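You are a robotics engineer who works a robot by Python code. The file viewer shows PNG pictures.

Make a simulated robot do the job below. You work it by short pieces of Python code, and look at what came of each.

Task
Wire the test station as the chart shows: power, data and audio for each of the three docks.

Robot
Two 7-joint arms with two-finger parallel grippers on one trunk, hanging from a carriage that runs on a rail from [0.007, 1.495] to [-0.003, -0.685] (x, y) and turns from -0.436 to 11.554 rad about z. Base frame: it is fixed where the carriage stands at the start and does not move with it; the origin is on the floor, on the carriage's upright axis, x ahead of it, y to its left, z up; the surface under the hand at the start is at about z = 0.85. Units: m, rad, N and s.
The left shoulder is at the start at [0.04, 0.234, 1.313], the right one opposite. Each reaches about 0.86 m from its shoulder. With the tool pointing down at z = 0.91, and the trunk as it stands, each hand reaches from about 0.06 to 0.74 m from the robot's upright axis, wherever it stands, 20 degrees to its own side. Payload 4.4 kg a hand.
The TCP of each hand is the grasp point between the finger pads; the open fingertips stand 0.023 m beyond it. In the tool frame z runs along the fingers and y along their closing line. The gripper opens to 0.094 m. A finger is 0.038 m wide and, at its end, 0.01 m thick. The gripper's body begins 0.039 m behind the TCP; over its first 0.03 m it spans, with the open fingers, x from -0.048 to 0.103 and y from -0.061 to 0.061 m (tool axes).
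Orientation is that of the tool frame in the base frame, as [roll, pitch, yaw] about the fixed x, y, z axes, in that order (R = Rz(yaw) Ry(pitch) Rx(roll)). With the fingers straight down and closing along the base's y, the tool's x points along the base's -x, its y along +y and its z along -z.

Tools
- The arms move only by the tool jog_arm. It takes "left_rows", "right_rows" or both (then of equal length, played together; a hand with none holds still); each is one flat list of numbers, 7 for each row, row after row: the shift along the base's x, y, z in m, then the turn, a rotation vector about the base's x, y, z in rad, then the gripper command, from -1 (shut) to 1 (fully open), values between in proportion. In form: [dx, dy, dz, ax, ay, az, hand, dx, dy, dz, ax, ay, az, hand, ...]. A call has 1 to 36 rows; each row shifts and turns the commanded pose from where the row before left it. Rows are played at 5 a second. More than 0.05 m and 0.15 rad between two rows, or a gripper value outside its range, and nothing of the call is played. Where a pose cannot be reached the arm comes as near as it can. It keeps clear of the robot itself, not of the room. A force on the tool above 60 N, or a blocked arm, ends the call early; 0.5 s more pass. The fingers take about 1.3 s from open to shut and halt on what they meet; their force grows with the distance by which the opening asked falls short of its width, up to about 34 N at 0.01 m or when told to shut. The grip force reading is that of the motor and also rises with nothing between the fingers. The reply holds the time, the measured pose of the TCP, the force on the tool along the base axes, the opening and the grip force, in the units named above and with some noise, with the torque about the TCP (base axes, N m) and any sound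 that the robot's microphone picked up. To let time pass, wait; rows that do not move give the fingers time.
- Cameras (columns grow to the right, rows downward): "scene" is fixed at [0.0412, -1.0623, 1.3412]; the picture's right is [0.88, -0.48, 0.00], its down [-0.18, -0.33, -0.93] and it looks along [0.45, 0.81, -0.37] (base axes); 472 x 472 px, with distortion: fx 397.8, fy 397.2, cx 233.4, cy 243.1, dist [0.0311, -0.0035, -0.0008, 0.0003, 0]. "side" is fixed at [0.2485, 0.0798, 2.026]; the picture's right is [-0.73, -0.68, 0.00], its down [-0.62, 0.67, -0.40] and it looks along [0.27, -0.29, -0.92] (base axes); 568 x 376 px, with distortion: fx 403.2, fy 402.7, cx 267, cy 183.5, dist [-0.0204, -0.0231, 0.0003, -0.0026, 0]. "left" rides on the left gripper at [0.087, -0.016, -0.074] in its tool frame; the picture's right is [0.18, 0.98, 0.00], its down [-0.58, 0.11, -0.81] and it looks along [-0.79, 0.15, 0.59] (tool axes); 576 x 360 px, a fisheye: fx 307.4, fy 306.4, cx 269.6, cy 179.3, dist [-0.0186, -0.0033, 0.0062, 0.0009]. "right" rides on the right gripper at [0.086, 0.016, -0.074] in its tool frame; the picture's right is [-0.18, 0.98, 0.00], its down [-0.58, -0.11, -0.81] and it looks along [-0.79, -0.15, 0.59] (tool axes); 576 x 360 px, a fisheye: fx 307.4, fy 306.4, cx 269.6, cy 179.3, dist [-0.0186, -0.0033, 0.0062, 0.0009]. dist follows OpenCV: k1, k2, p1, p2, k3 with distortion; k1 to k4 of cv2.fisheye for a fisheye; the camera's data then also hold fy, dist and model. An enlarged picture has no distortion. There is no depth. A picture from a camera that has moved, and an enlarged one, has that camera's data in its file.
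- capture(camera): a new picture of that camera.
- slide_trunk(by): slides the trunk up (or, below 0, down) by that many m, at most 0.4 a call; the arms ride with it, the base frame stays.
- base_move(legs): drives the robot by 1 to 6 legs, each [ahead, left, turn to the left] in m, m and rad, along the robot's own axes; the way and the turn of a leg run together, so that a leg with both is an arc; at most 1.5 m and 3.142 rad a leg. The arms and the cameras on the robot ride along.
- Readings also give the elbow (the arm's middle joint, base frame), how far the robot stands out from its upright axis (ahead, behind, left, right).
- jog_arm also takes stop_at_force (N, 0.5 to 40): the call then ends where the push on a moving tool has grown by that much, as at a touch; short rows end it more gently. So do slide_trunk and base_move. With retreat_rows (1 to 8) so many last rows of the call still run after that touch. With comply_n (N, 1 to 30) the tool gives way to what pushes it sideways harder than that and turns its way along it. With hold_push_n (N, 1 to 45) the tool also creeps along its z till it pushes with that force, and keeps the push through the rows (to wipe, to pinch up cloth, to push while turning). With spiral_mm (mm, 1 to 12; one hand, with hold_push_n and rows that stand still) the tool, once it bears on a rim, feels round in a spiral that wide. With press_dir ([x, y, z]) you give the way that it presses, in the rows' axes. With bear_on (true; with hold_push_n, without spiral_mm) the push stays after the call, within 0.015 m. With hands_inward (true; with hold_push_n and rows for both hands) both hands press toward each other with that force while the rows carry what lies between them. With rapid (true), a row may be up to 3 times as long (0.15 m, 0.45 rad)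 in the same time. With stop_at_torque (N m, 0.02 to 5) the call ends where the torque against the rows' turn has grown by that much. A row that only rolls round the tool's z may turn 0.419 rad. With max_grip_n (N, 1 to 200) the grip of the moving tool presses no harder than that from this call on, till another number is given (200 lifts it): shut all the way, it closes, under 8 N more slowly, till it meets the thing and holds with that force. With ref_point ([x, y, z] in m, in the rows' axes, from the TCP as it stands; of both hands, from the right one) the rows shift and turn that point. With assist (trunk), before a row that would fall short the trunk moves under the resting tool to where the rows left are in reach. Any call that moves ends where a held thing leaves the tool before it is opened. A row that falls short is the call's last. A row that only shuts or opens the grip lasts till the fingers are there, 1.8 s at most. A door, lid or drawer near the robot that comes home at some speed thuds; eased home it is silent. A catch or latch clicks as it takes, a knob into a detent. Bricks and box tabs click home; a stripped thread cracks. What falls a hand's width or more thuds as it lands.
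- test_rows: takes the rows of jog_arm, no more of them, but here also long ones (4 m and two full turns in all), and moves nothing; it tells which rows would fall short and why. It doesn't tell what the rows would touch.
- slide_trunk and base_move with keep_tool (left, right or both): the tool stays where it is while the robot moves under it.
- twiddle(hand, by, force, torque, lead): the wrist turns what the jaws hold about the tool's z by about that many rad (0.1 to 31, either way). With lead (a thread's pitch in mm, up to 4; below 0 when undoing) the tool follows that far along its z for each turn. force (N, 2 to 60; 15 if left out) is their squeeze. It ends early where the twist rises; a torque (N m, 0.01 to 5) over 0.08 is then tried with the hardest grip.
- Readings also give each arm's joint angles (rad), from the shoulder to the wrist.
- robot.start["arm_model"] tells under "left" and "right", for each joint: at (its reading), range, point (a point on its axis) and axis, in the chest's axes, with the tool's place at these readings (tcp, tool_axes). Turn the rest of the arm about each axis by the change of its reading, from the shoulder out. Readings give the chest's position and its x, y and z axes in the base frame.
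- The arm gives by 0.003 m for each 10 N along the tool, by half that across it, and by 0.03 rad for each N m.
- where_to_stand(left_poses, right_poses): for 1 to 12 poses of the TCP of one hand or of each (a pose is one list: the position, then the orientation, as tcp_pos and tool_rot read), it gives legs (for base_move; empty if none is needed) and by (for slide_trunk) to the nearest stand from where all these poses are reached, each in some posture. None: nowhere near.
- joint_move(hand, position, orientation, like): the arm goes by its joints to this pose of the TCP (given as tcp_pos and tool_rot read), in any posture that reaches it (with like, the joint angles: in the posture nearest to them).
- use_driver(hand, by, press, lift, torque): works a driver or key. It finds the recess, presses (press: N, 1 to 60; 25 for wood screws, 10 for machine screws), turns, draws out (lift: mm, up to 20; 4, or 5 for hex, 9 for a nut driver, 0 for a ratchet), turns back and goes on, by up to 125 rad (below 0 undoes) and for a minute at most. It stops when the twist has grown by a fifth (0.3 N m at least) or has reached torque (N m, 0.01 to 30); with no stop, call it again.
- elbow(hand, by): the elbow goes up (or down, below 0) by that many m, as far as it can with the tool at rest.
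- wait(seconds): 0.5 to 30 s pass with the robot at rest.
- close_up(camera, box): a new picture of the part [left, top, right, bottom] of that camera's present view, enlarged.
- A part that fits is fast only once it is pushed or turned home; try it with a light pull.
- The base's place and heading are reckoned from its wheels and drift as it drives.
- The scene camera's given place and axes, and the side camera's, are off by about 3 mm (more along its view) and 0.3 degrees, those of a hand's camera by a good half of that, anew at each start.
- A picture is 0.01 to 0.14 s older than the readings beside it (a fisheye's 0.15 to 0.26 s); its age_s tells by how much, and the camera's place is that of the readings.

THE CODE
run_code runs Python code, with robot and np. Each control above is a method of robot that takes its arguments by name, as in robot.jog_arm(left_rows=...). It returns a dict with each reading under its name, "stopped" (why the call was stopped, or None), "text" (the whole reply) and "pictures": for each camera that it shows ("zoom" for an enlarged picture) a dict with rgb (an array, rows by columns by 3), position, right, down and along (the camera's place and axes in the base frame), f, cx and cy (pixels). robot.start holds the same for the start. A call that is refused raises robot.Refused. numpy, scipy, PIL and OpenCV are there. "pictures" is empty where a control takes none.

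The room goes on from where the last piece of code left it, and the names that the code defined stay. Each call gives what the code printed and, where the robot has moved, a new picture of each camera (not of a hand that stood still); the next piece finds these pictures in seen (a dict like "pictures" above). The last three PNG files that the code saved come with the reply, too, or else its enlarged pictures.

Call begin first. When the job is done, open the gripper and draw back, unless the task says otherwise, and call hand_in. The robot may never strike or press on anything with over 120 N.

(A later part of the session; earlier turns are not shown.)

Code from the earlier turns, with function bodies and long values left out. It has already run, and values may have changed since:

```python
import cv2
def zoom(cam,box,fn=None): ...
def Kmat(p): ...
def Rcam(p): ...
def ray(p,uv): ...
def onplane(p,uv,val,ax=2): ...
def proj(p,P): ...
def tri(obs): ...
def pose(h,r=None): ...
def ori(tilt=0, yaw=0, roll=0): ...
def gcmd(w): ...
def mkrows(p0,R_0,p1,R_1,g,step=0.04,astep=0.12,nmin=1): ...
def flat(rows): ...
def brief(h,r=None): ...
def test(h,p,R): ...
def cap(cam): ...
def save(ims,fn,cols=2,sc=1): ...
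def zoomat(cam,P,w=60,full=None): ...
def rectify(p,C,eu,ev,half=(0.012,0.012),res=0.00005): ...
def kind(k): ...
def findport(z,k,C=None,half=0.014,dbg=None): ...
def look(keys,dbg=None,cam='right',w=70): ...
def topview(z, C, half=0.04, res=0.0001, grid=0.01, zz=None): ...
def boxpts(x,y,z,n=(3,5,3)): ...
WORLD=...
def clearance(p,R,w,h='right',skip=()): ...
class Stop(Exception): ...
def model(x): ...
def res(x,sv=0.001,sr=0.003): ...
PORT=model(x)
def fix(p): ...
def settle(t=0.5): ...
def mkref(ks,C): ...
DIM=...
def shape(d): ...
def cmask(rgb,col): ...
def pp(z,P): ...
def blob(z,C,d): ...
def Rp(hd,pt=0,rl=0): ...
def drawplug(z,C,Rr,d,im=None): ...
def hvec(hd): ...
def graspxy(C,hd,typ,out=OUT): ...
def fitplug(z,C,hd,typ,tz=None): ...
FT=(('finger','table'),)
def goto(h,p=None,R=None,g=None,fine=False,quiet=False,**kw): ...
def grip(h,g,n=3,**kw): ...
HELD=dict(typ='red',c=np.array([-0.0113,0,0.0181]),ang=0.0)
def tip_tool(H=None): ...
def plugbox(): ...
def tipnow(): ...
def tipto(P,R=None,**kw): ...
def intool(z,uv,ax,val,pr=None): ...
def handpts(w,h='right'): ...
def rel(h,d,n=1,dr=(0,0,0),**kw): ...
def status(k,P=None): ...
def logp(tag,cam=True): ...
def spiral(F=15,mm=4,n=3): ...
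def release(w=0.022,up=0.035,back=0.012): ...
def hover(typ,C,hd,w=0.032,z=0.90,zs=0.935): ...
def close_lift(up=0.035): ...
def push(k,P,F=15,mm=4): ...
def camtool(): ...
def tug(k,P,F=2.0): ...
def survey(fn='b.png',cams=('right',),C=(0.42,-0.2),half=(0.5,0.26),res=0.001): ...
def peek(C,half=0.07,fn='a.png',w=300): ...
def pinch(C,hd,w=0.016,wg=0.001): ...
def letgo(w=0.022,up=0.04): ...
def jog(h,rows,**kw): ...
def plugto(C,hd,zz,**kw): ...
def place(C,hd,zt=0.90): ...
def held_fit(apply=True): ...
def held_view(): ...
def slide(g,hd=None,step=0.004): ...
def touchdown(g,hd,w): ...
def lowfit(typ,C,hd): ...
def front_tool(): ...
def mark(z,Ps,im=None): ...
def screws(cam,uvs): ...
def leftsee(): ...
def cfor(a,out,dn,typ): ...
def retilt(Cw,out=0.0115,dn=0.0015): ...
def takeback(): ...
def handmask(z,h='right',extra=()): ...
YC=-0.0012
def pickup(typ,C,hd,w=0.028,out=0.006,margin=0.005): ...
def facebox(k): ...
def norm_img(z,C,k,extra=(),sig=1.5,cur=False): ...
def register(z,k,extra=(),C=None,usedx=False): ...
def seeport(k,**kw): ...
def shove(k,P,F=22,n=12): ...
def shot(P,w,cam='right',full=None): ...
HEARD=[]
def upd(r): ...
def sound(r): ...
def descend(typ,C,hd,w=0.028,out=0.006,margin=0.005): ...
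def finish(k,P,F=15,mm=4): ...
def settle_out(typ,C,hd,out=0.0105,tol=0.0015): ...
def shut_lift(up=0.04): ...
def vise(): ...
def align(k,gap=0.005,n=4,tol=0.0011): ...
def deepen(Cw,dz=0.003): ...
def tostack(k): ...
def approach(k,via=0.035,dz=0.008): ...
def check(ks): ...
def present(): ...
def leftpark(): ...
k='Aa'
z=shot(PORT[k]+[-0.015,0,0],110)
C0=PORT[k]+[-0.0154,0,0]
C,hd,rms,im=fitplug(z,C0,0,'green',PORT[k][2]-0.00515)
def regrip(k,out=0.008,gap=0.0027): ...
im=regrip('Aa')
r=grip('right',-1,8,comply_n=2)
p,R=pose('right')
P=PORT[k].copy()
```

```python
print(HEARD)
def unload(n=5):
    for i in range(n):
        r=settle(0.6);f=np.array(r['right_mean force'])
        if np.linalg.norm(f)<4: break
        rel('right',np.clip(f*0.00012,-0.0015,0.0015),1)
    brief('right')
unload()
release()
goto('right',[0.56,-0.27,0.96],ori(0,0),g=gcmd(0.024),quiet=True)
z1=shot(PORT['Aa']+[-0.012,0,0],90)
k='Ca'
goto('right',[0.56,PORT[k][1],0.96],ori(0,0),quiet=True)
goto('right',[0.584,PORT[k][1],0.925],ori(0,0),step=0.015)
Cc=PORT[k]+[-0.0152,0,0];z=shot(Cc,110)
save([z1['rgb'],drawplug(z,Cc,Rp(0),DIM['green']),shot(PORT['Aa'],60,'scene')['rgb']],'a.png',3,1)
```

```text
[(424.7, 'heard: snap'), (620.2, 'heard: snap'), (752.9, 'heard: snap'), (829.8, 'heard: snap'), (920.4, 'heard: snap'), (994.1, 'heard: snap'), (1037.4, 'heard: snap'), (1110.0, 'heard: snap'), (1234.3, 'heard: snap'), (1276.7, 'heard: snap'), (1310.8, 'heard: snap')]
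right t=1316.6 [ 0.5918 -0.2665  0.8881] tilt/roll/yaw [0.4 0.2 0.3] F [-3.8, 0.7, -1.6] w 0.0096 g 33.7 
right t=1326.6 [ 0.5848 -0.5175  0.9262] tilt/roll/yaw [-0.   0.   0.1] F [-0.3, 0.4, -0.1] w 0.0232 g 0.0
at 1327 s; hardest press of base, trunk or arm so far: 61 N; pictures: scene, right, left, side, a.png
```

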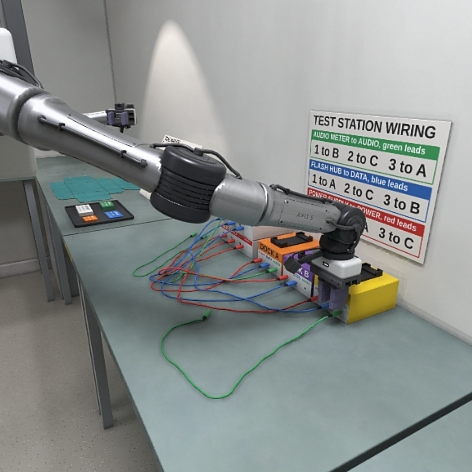

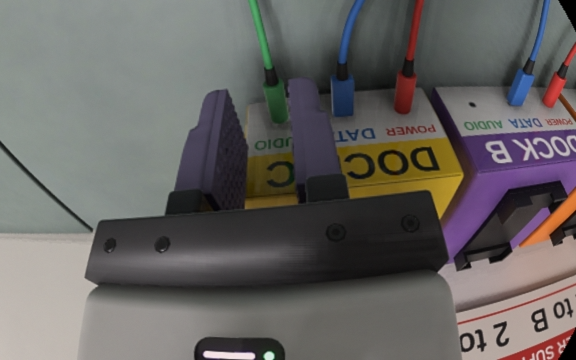

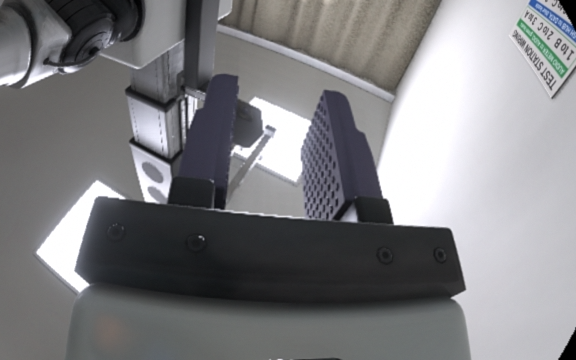

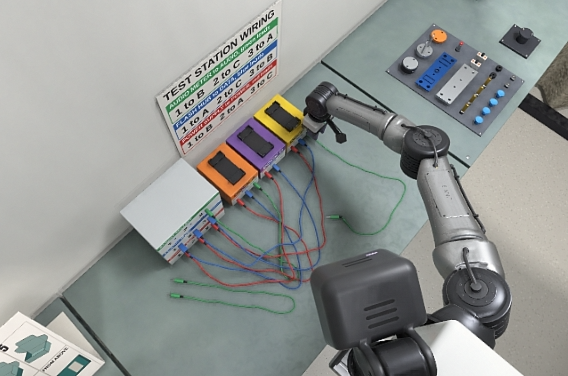

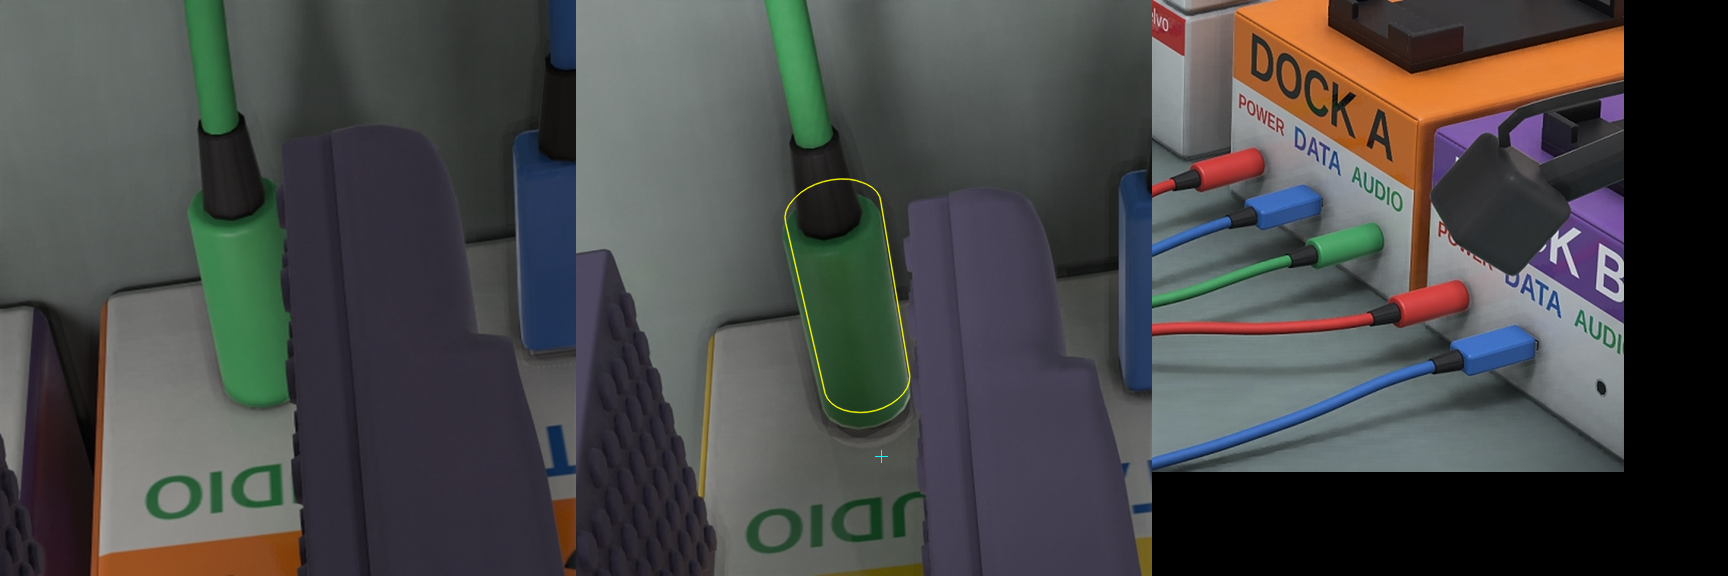

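```python
def regrip(k,typ,out=0.0105,gap=0.0027,dy=0.0):
    L=DIM[typ]['L'];Cc=PORT[k]+[-gap-L/2,dy,0]
    g=np.array([Cc[0]+L/2-out-0.019,Cc[1]-YC,Cc[2]+0.0175])
    goto('right',g+[0,0,0.012],ori(0,0),g=gcmd(0.022),step=0.01,skip=FT,margin=0.002,quiet=True)
    goto('right',g,ori(0,0),step=0.006,skip=FT,margin=0.002,quiet=True,fine=True)
    z=shot(Cc,110);p,R=z['tcp']['right'];c=R.inv().apply(Cc-p);print('c',c*1000);brief('right')
    im=drawplug(z,Cc,Rp(0),DIM[typ])
    HELD.update(typ=typ,c=np.array([c[0],YC,c[2]]),ang=0.0)
    return im
im=regrip('Ca','green')
save([im,shot(PORT[k],70,'scene')['rgb']],'b.png',2,1)
```

```text
c [-15.7358  -1.127   17.7859]
right t=1332.0 [ 0.5842 -0.5148  0.8889] tilt/roll/yaw [-0.1  0.   0.1] F [-0.1, 0.4, 0.5] w 0.0216 g 0.1
at 1332 s; hardest press of base, trunk or arm so far: 61 N; pictures: scene, right, side, b.png
```

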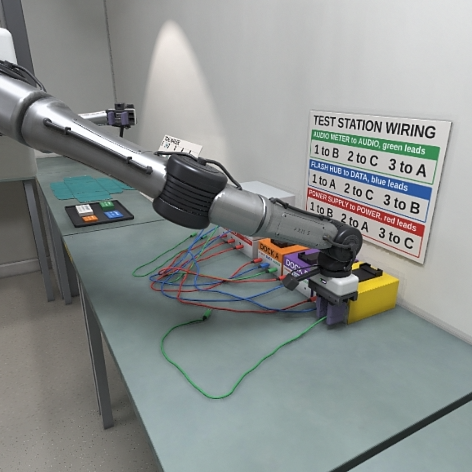

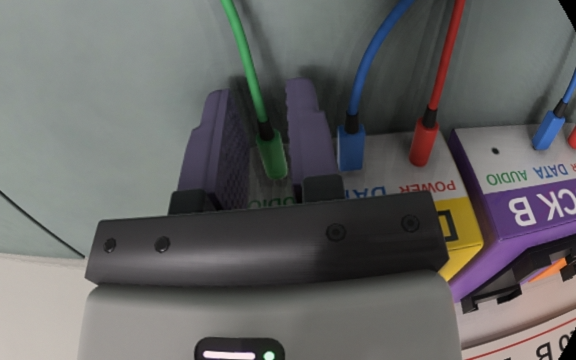

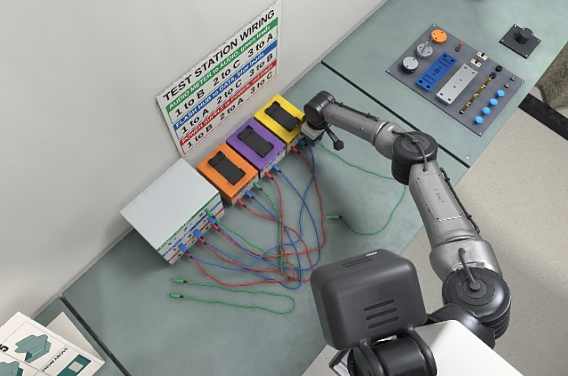

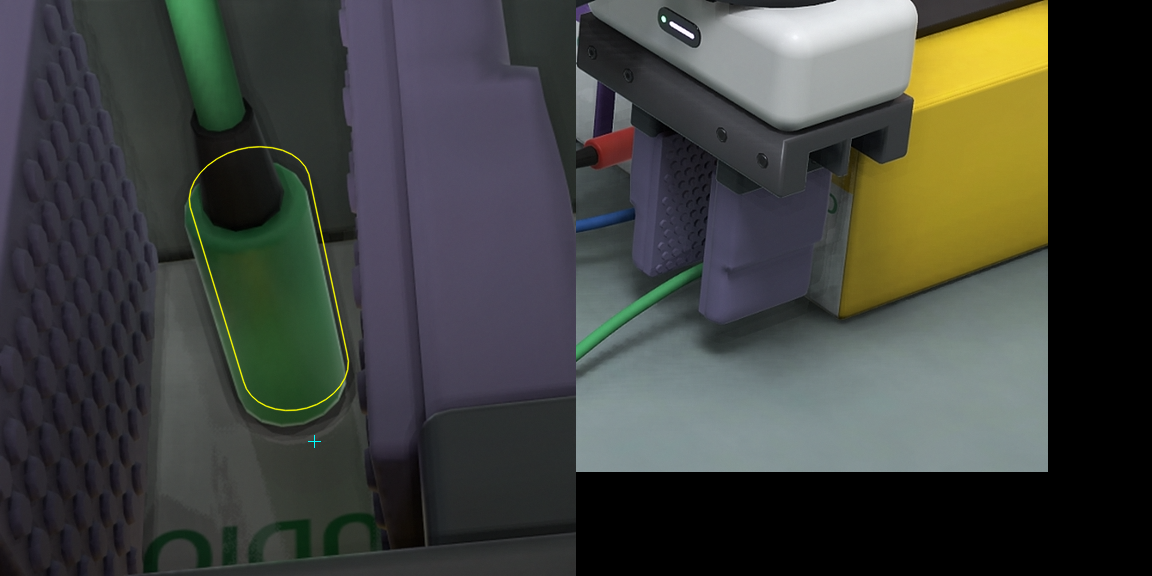

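```python
def rehome(k,F=16,gap=0.0027):
    r=grip('right',-1,8,comply_n=2);sound(r);settle();brief('right')
    p,R=pose('right');HELD['c']=R.inv().apply(PORT[k]+[-gap-DIM[HELD['typ']]['L']/2,0,0]-p);HELD['c'][1]=YC
    P=PORT[k].copy();d0=status(k,P);seeport(k)
    d,snap=shove(k,P,F,12)
    seeport(k);unload();seeport(k)
    print('went %.1f mm'%((d-d0)*1000),snap)
    return snap
s=rehome('Ca')
save([shot(PORT[k]+[-0.012,0,0],110)['rgb'],shot(PORT[k],70,'scene')['rgb']],'c.png',2,1)
```

```text
right t=1334.6 [ 0.5839 -0.5148  0.8889] tilt/roll/yaw [ 0.5 -0.4  0. ] F [-1.4, -0.2, -0.2] w 0.0095 g 34.2 
  tip-port mm [ 9.3 -0.3  0.2] F [-0.6, 0.1, 0.0] T [0.01, 0.0, -0.02] w 0.0095
  port Ca shift [ 0.  -0.7 -0.7] port-tip mm [-10.3  -0.7  -0.3] {'ny': 2086, 'nz': 5747, 'cy': 0.96, 'cz': 0.92} 
   !! 1337.8 heard: snap
  shove None [-13.04, 1.64, 5.62] [0.01, 0.05, 0.06] [11.  -1.1 -1.2]
  tip-port mm [11.  -1.1 -1.2] F [-15.2, 2.6, 6.7] T [0.02, 0.07, 0.01] w 0.0095
  port Ca shift [ 0.  -0.4  2. ] port-tip mm [-13.   -0.5   0.9] {'ny': 2907, 'nz': 5769, 'cy': 0.91, 'cz': 0.92} 
right t=1343.4 [ 0.5858 -0.5156  0.888 ] tilt/roll/yaw [ 0.1 -0.4 -0.1] F [-3.7, 0.4, 0.3] w 0.0095 g 34.3 
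  port Ca shift [ 0.  -0.9 -0.6] port-tip mm [-12.3  -0.4   0.4] {'ny': 2908, 'nz': 5984, 'cy': 0.96, 'cz': 0.92} 
went 1.7 mm True
at 1343 s; hardest press of base, trunk or arm so far: 61 N; pictures: scene, right, left, side, c.png
```

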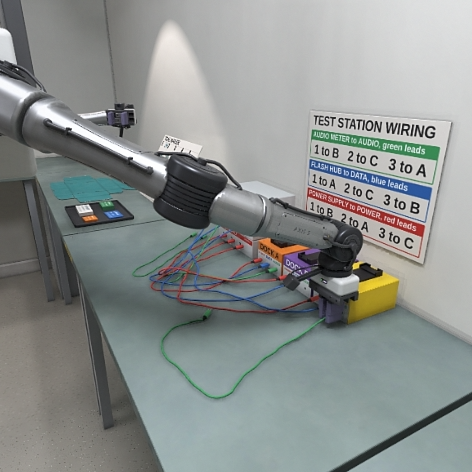

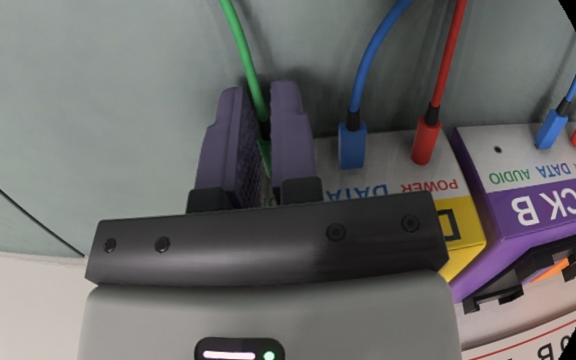

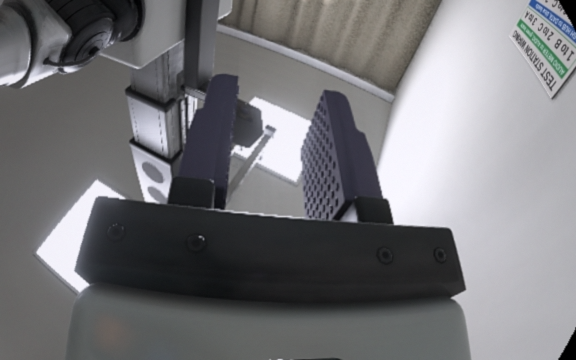

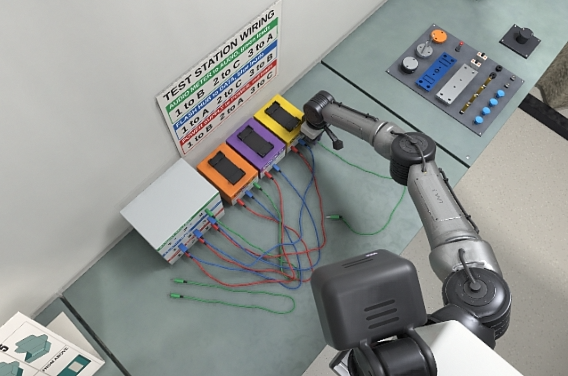

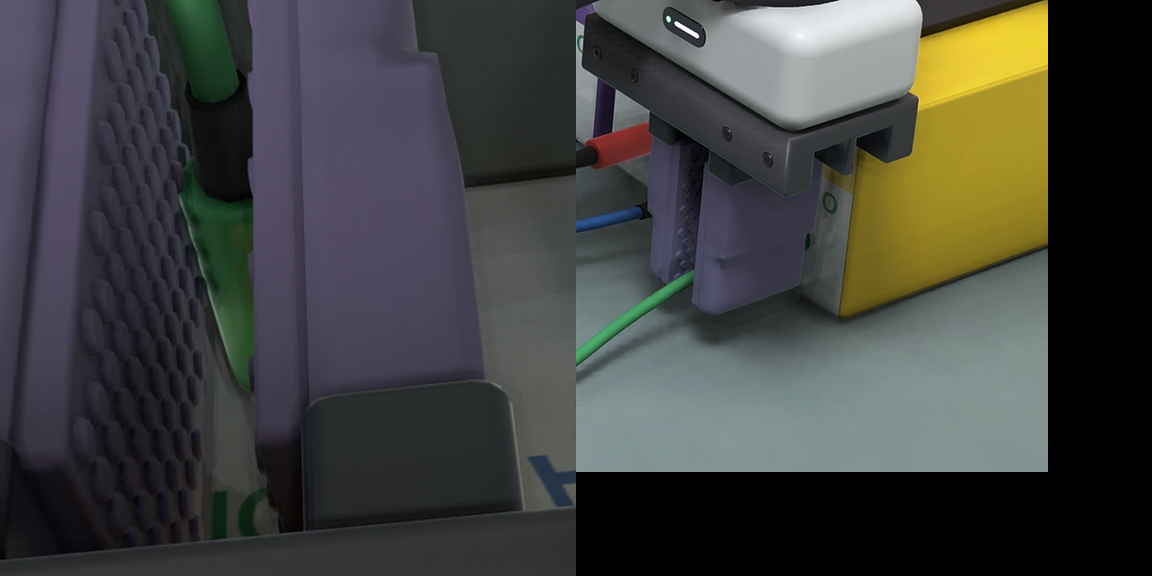

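```python
release()
goto('right',[0.55,-0.50,1.0],ori(0,0),g=gcmd(0.07),quiet=True)
goto('right',[0.53,-0.44,1.07],ori(-22,-50),quiet=True)
def topshots(ks,y,zh=1.01):
    goto('right',[0.5955,y,zh],ori(-32,-90),quiet=True,fine=True)
    out=[]
    for k in ks:
        z=shot(PORT[k]+[-0.012,0,0],60)
        im,back=rectify(z,PORT[k]+[-0.012,0,0],[1,0,0],[0,-1,0],(0.018,0.010),0.00006)
        im=im.copy();cv2.putText(im,k,(5,25),0,0.9,(255,255,0),2);out.append(im)
    return out
TS={}
for ks,y in [(['Cp','Cd','Ca'],-0.47)]:
    for k_,im in zip(ks,topshots(ks,y)): TS[k_]=im
save([TS[k_] for k_ in TS],'a.png',3,1)
```

```text
at 1358 s; hardest press of base, trunk or arm so far: 61 N; pictures: scene, right, left, side, a.png
```

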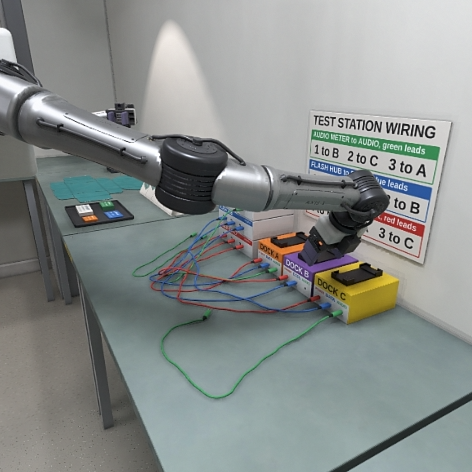

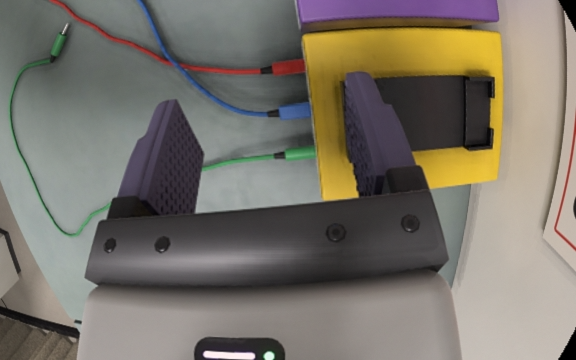

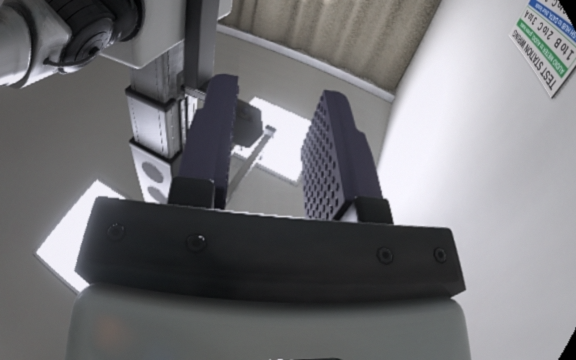

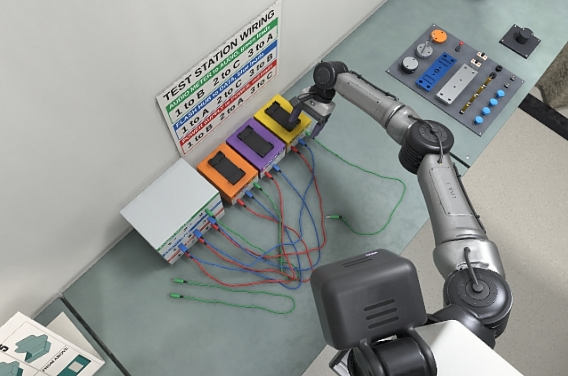

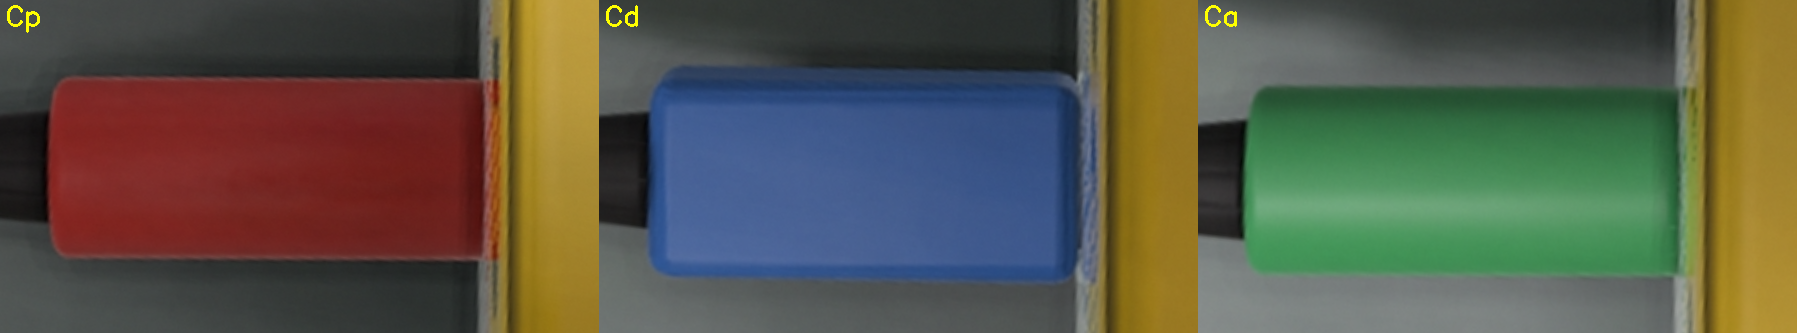

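```python
for ks,y in [(['Bp','Bd'],-0.34),(['Ap','Ad','Aa'],-0.245)]:
    for k_,im in zip(ks,topshots(ks,y,1.015)): TS[k_]=im
save([TS[k_] for k_ in ['Ap','Ad','Aa','Bp','Bd','Cd']],'b.png',3,1)
```

```text
at 1367 s; hardest press of base, trunk or arm so far: 61 N; pictures: scene, right, side, b.png
```

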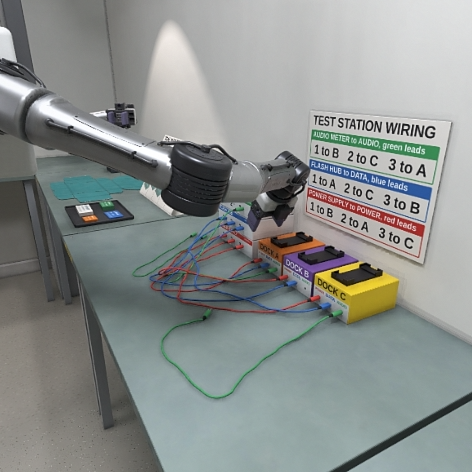

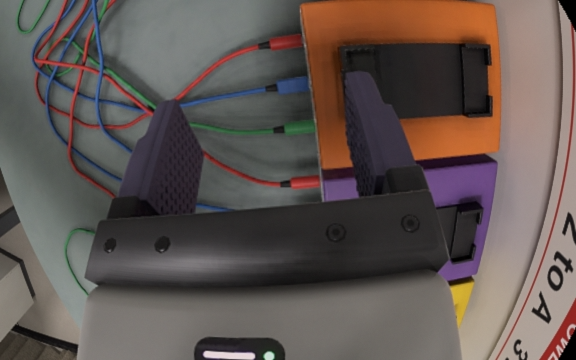

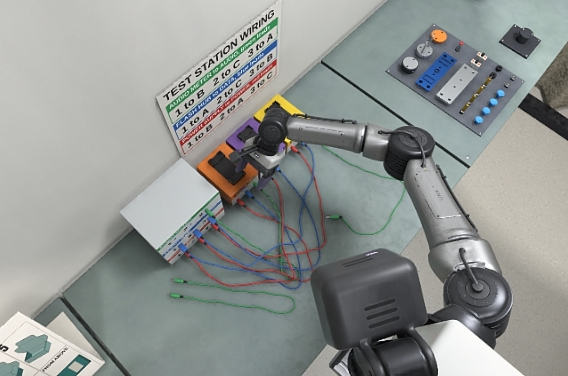

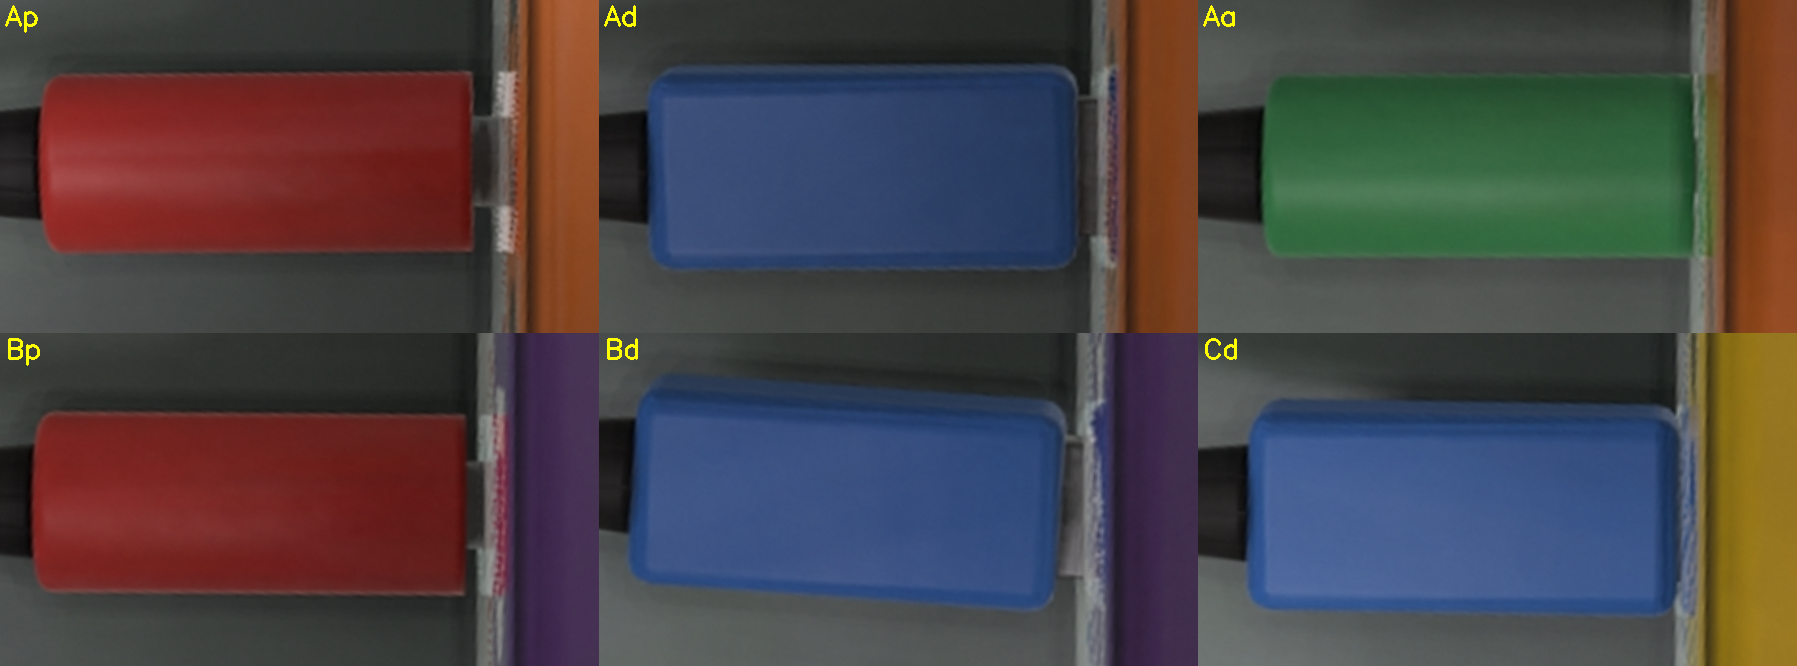

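```python
for k_ in ['Ap','Ad','Bp','Bd']:
    g=np.array([PORT[k_][0]-0.0105-0.019,PORT[k_][1]-YC,PORT[k_][2]+0.0175])
    print(k_,g,clearance(g,ori(0,0),0.022,'right',FT))
goto('right',[0.55,-0.30,1.07],ori(-20,-50),quiet=True)
goto('right',[0.55,-0.34,0.99],ori(0,0),g=gcmd(0.024),quiet=True)
k='Bd'
goto('right',[0.582,PORT[k][1]+0.001,0.925],ori(0,0),step=0.015)
im=regrip(k,'C',gap=0.0015)
save([im,shot(PORT[k],70,'scene')['rgb']],'c.png',2,1)
```

```text
Ap [ 0.5883 -0.1917  0.8889] (0.0027, 'box', 'cradle')
Ad [ 0.5882 -0.228   0.8889] (0.0028, 'box', 'cradle')
Bp [ 0.5878 -0.3169  0.8889] (0.0032, 'box', 'cradle')
Bd [ 0.5877 -0.3532  0.8889] (0.0033, 'box', 'cradle')
right t=1374.3 [ 0.5835 -0.3548  0.9242] tilt/roll/yaw [-0.2 -0.3  0.1] F [-0.1, 0.5, 0.0] w 0.0235 g 0.0 
c [-17.2717  -1.4977  17.6831]
right t=1379.6 [ 0.5861 -0.3536  0.8891] tilt/roll/yaw [-0.   0.1  0.1] F [0.4, 0.2, -0.6] w 0.0217 g 0.0
at 1380 s; hardest press of base, trunk or arm so far: 61 N; pictures: scene, right, side, c.png
```

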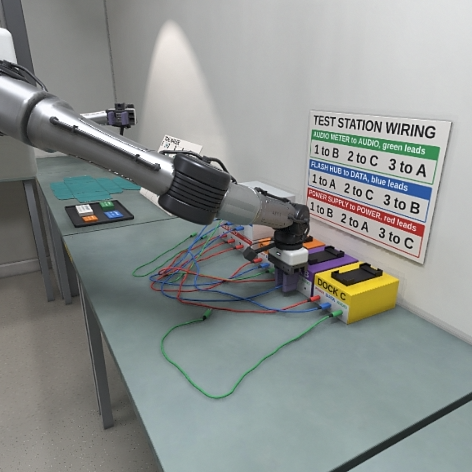

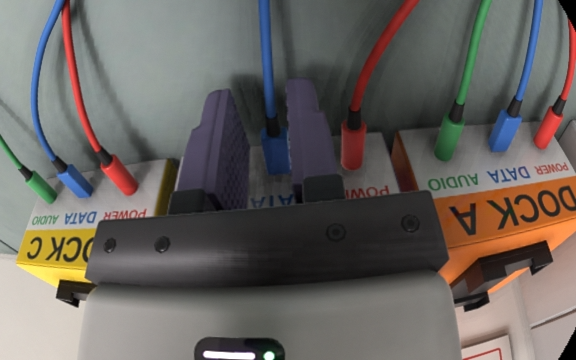

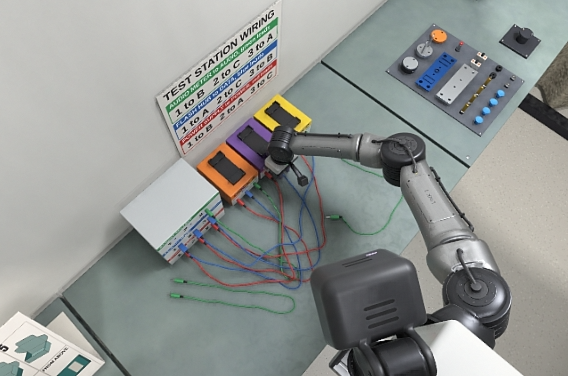

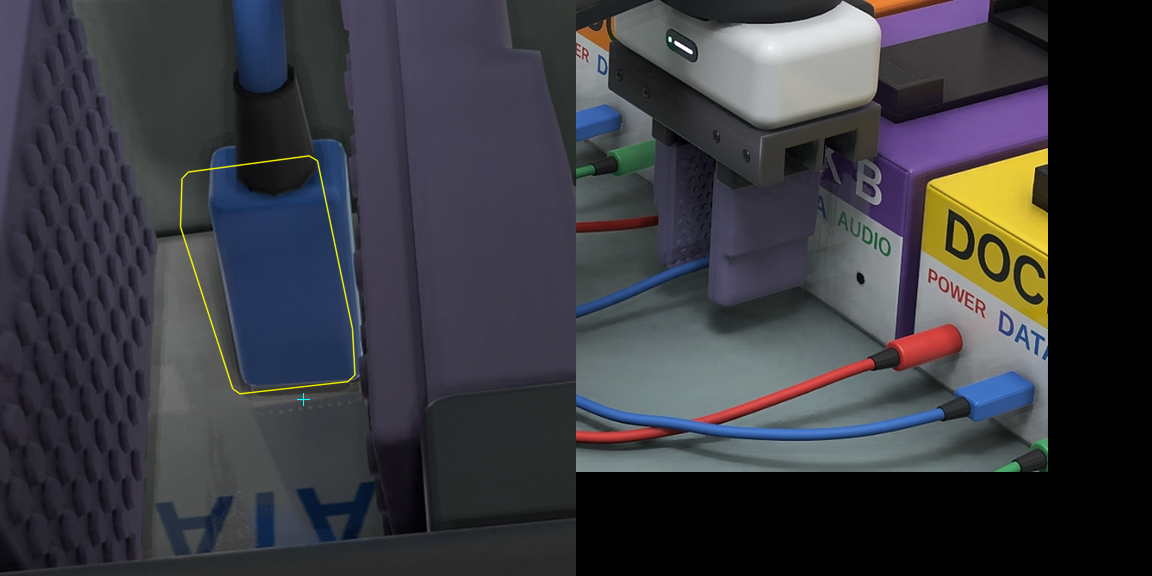

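```python
s=rehome('Bd',15,0.0015)
save([shot(PORT[k]+[-0.012,0,0],110)['rgb'],shot(PORT[k],70,'scene')['rgb']],'a.png',2,1)
```

```text
right t=1382.2 [ 0.5861 -0.3533  0.889 ] tilt/roll/yaw [-0.   0.1  0.2] F [0.0, 0.6, -0.3] w 0.0104 g 34.7 
  tip-port mm [ 4.5  0.  -0. ] F [-0.5, 0.8, -0.4] T [-0.02, -0.02, 0.0] w 0.0104
  port Bd shift [ 0.1  1.1 -0.7] port-tip mm [-4.5  0.5 -0.8] {'ny': 6229, 'nz': 4275, 'cy': 0.85, 'cz': 0.86} 
  shove None [-13.79, 1.79, 6.69] [0.01, 0.06, 0.01] [ 4.1 -1.6 -0.8]
  tip-port mm [ 4.1 -1.6 -0.8] F [-16.4, 1.7, 7.6] T [0.03, 0.03, 0.03] w 0.0104
  port Bd shift [0.  0.9 0. ] port-tip mm [-6.8  1.2 -0.6] {'ny': 6728, 'nz': 4641, 'cy': 0.69, 'cz': 0.46}  BAD-z
right t=1391.0 [ 0.5857 -0.3548  0.8884] tilt/roll/yaw [-0.2  0.2  0. ] F [-2.3, -0.4, -1.3] w 0.0104 g 34.2 
  port Bd shift [-0.   0.8  0. ] port-tip mm [-7.3  1.4 -0.2] {'ny': 6619, 'nz': 4663, 'cy': 0.72, 'cz': 0.43}  BAD-z
went -0.4 mm False
at 1391 s; hardest press of base, trunk or arm so far: 61 N; pictures: scene, right, left, side, a.png
```

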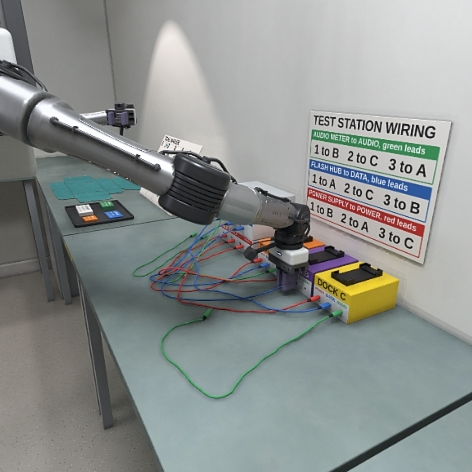

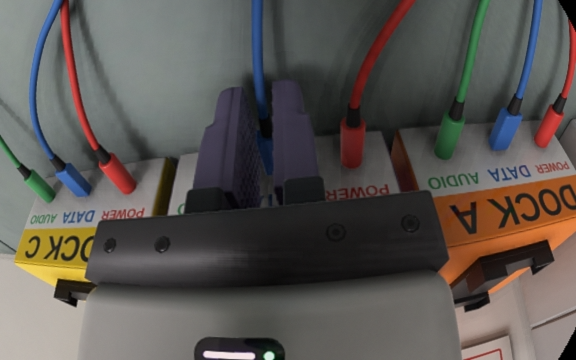

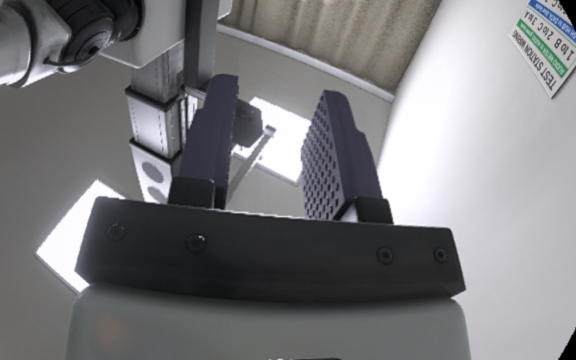

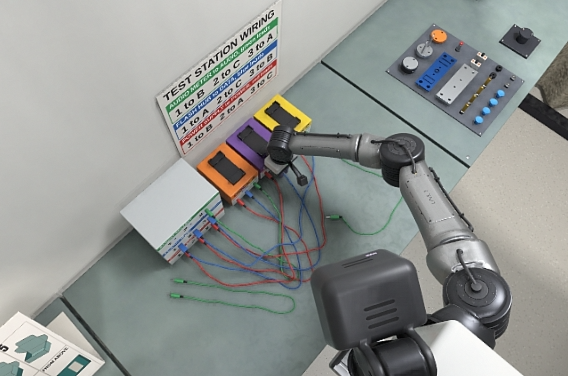

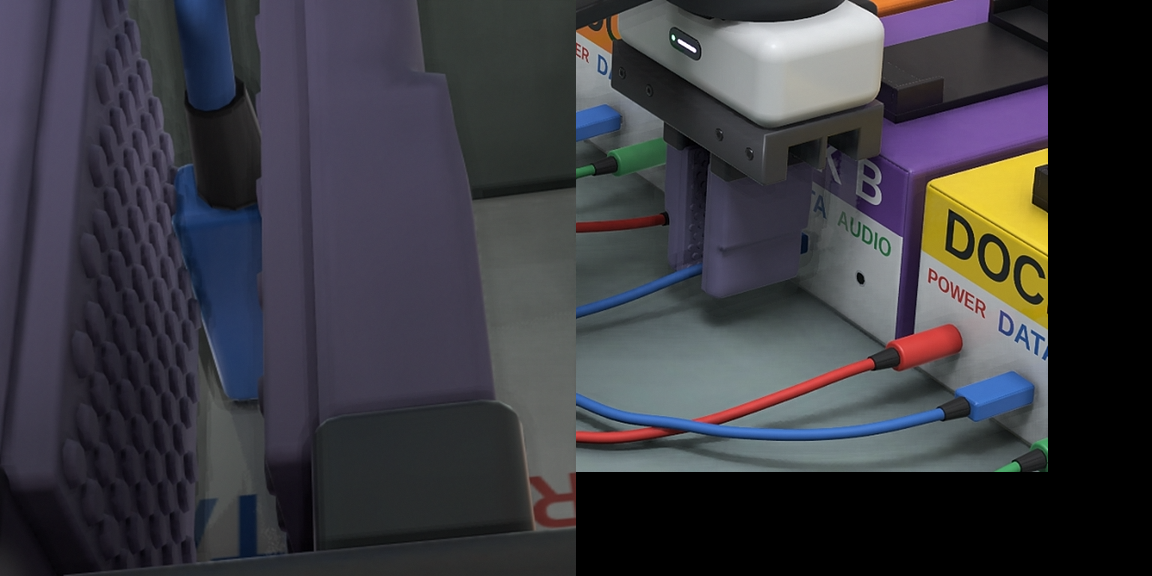

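```python
release()
k='Bp'
goto('right',[0.58,PORT[k][1]+0.001,0.927],ori(0,0),step=0.015,g=gcmd(0.022),quiet=True)
zb=shot(PORT['Bd']+[-0.012,0,0],90)
im=regrip(k,'red',gap=0.0011)
save([im,shot(PORT['Bd'],60,'scene')['rgb']],'b.png',2,1)
```

```text
c [-16.4873  -1.819   19.3497]
right t=1402.1 [ 0.5865 -0.3171  0.8888] tilt/roll/yaw [ 0.3 -0.   0. ] F [0.6, 0.3, 0.5] w 0.0219 g 0.1
at 1402 s; hardest press of base, trunk or arm so far: 61 N; pictures: scene, right, left, side, b.png
```

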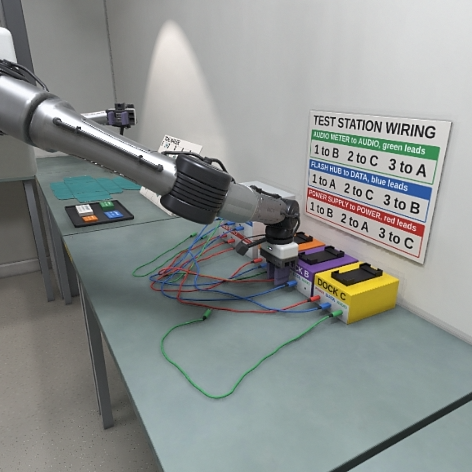

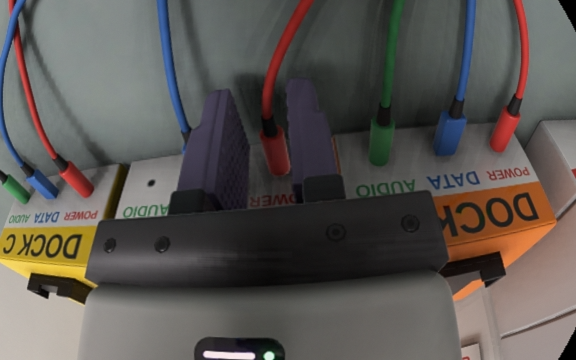

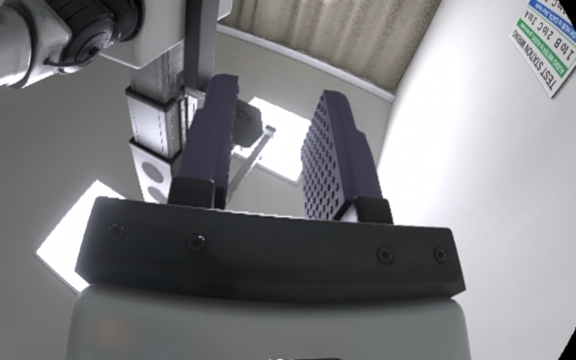

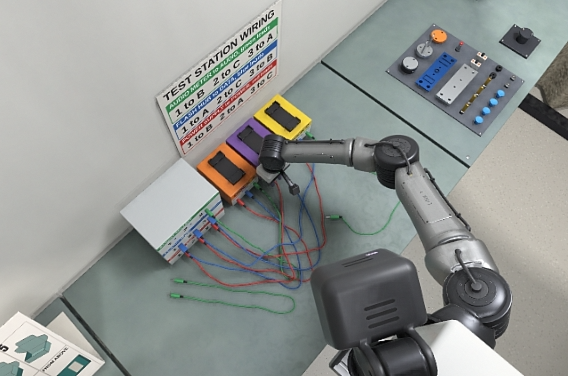

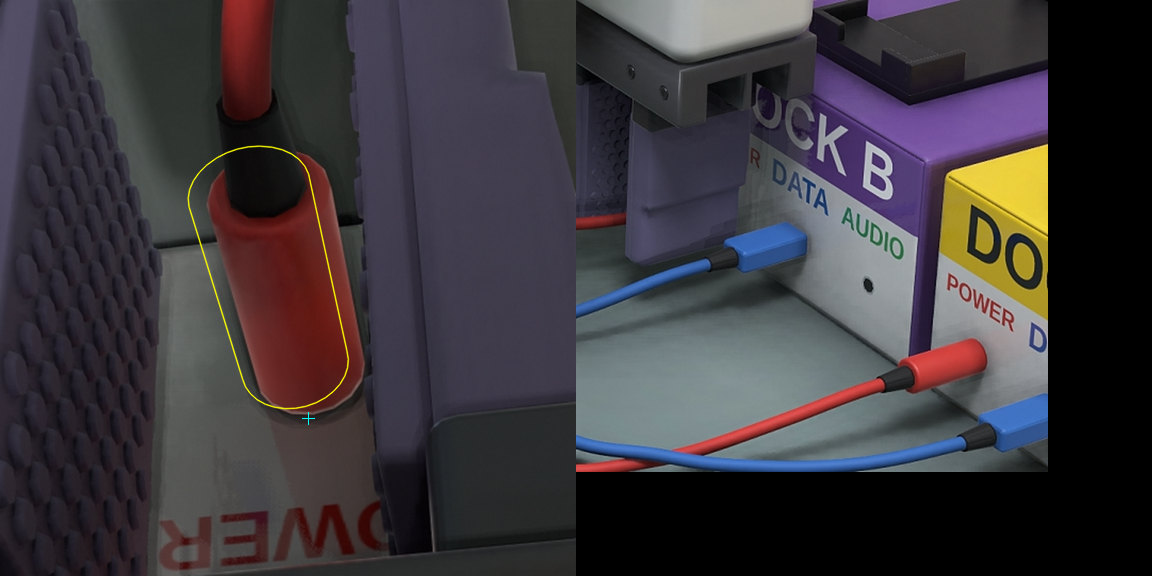

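```python
s=rehome('Bp',15,0.0011)
release()
k='Ad'
goto('right',[0.575,PORT['Bp'][1],0.935],ori(0,0),step=0.015,g=gcmd(0.022),quiet=True)
goto('right',[0.578,PORT[k][1]+0.001,0.932],ori(0,0),step=0.02,quiet=True)
im=regrip(k,'C',gap=0.0013)
save([im,shot(PORT['Bp'],60,'scene')['rgb']],'c.png',2,1)
```

```text
right t=1404.7 [ 0.5869 -0.3159  0.8894] tilt/roll/yaw [0.3 0.1 0.1] F [0.4, 2.4, 0.2] w 0.0095 g 34.0 
  tip-port mm [7.4 1.2 0.1] F [0.3, 1.9, -0.4] T [0.06, 0.0, 0.07] w 0.0095
  port Bp shift [0.1 2.4 0.4] port-tip mm [-7.4  1.  -1.1] {'ny': 8514, 'nz': 6629, 'cy': 0.84, 'cz': 0.91} 
  shove None [-12.32, 3.12, 5.86] [0.06, 0.05, 0.08] [ 6.9  0.1 -0.2]
  tip-port mm [ 6.9  0.1 -0.2] F [-15.4, 3.6, 6.5] T [0.06, 0.04, 0.09] w 0.0095
  port Bp shift [ 0.1  0.8 -1.6] port-tip mm [-8.2  0.4 -1.3] {'ny': 8068, 'nz': 6850, 'cy': 0.89, 'cz': 0.95} 
right t=1413.7 [ 0.5866 -0.3166  0.8895] tilt/roll/yaw [-0.2 -0.1 -0.1] F [-4.6, 1.9, 0.2] w 0.0095 g 34.1 
  port Bp shift [ 0.1  0.9 -1.5] port-tip mm [-7.5  0.  -1.6] {'ny': 8645, 'nz': 6873, 'cy': 0.91, 'cz': 0.97} 
went -0.5 mm False
c [-17.6574  -0.9756  18.2337]
right t=1428.0 [ 0.5858 -0.2282  0.8878] tilt/roll/yaw [ 0.3 -0.   0.2] F [1.4, 0.0, -0.2] w 0.0218 g 0.1
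at 1428 s; hardest press of base, trunk or arm so far: 61 N; pictures: scene, right, side, c.png
```

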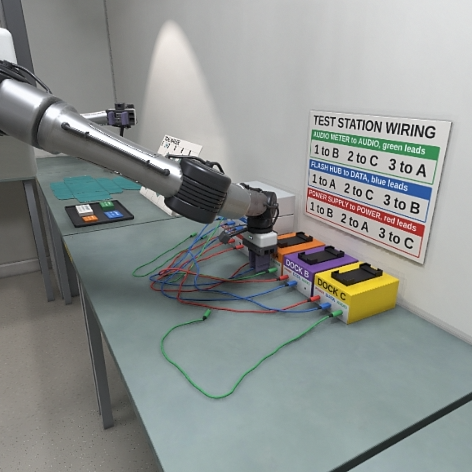

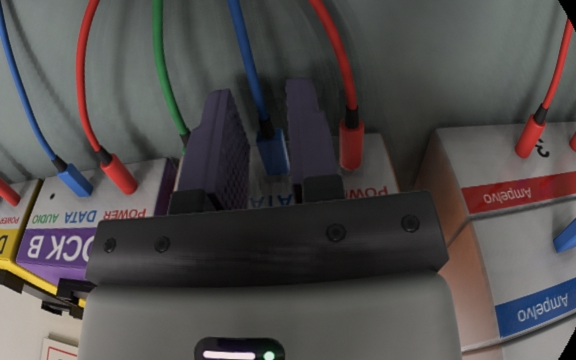

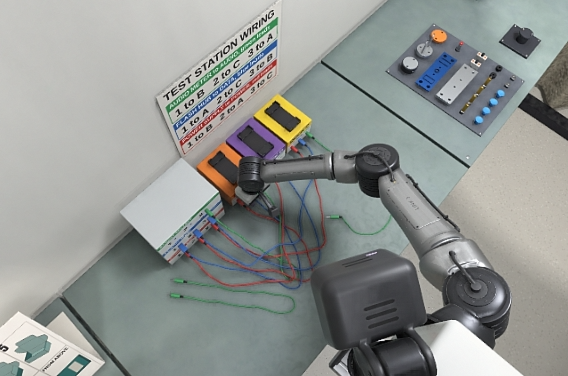

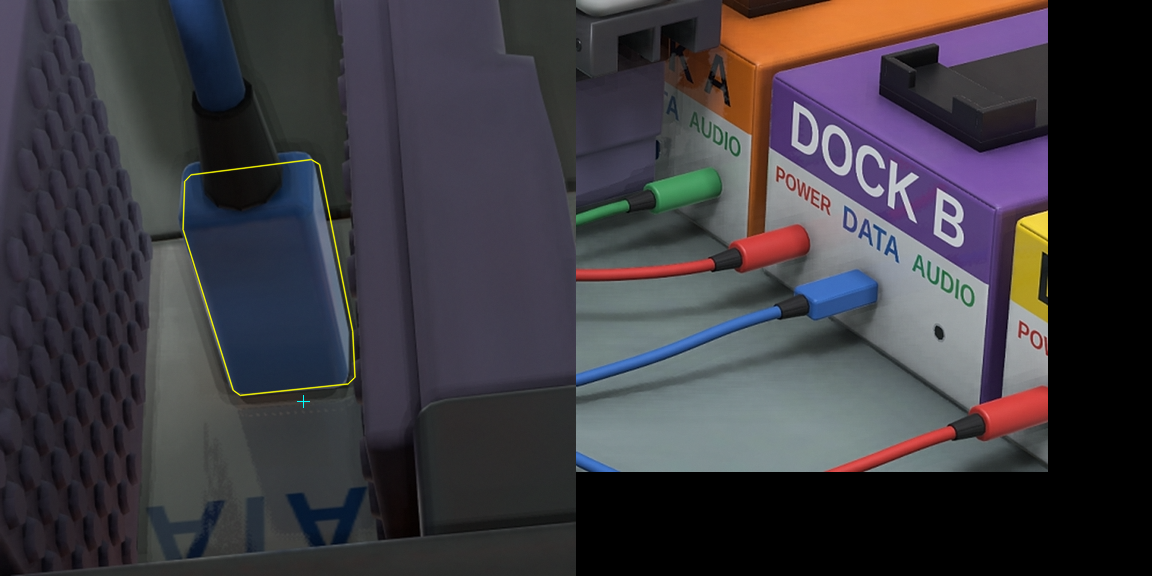

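```python
s=rehome('Ad',15,0.0013)
release()
k='Ap'
goto('right',[0.575,PORT[k][1],0.927],ori(0,0),step=0.015,g=gcmd(0.022),quiet=True)
im=regrip(k,'red',gap=0.0015)
save([im,shot(PORT['Ad']+[0,0,0.05],110,'scene')['rgb']],'a.png',2,1)
```

```text
right t=1430.7 [ 0.5859 -0.2282  0.8878] tilt/roll/yaw [ 0.3 -0.   0.2] F [0.5, 0.1, 0.1] w 0.0105 g 34.0 
  tip-port mm [ 4.7 -0.1  0.1] F [-0.3, 0.3, 0.6] T [0.03, 0.01, 0.04] w 0.0105
  port Ad shift [ 0.1 -0.1 -0.3] port-tip mm [-5.2  0.1 -2.2] {'ny': 5748, 'nz': 2819, 'cy': 0.87, 'cz': 0.91} 
  shove None [-12.99, -0.05, 6.01] [0.02, 0.05, -0.05] [ 6.2 -0.8  0.6]
  tip-port mm [ 6.2 -0.8  0.6] F [-14.1, 0.1, 6.1] T [0.02, 0.05, -0.06] w 0.0105
  port Ad shift [ 0.1 -0.3  0.3] port-tip mm [-6.6  0.1 -1.9] {'ny': 6377, 'nz': 2978, 'cy': 0.84, 'cz': 0.91} 
right t=1439.5 [ 0.5875 -0.2288  0.8884] tilt/roll/yaw [ 0.1 -0.   0.1] F [-2.2, -0.1, 0.4] w 0.0105 g 33.9 
  port Ad shift [0.1 0.5 1. ] port-tip mm [-7.  -0.  -1.7] {'ny': 6790, 'nz': 3089, 'cy': 0.69, 'cz': 0.91} 
went 1.5 mm False
c [-16.3152  -0.8045  18.3263]
right t=1451.7 [ 0.587  -0.1917  0.8896] tilt/roll/yaw [ 0.2 -0.2  0.1] F [-0.4, 0.1, 0.2] w 0.022 g 0.1
at 1452 s; hardest press of base, trunk or arm so far: 61 N; pictures: scene, right, side, a.png
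```

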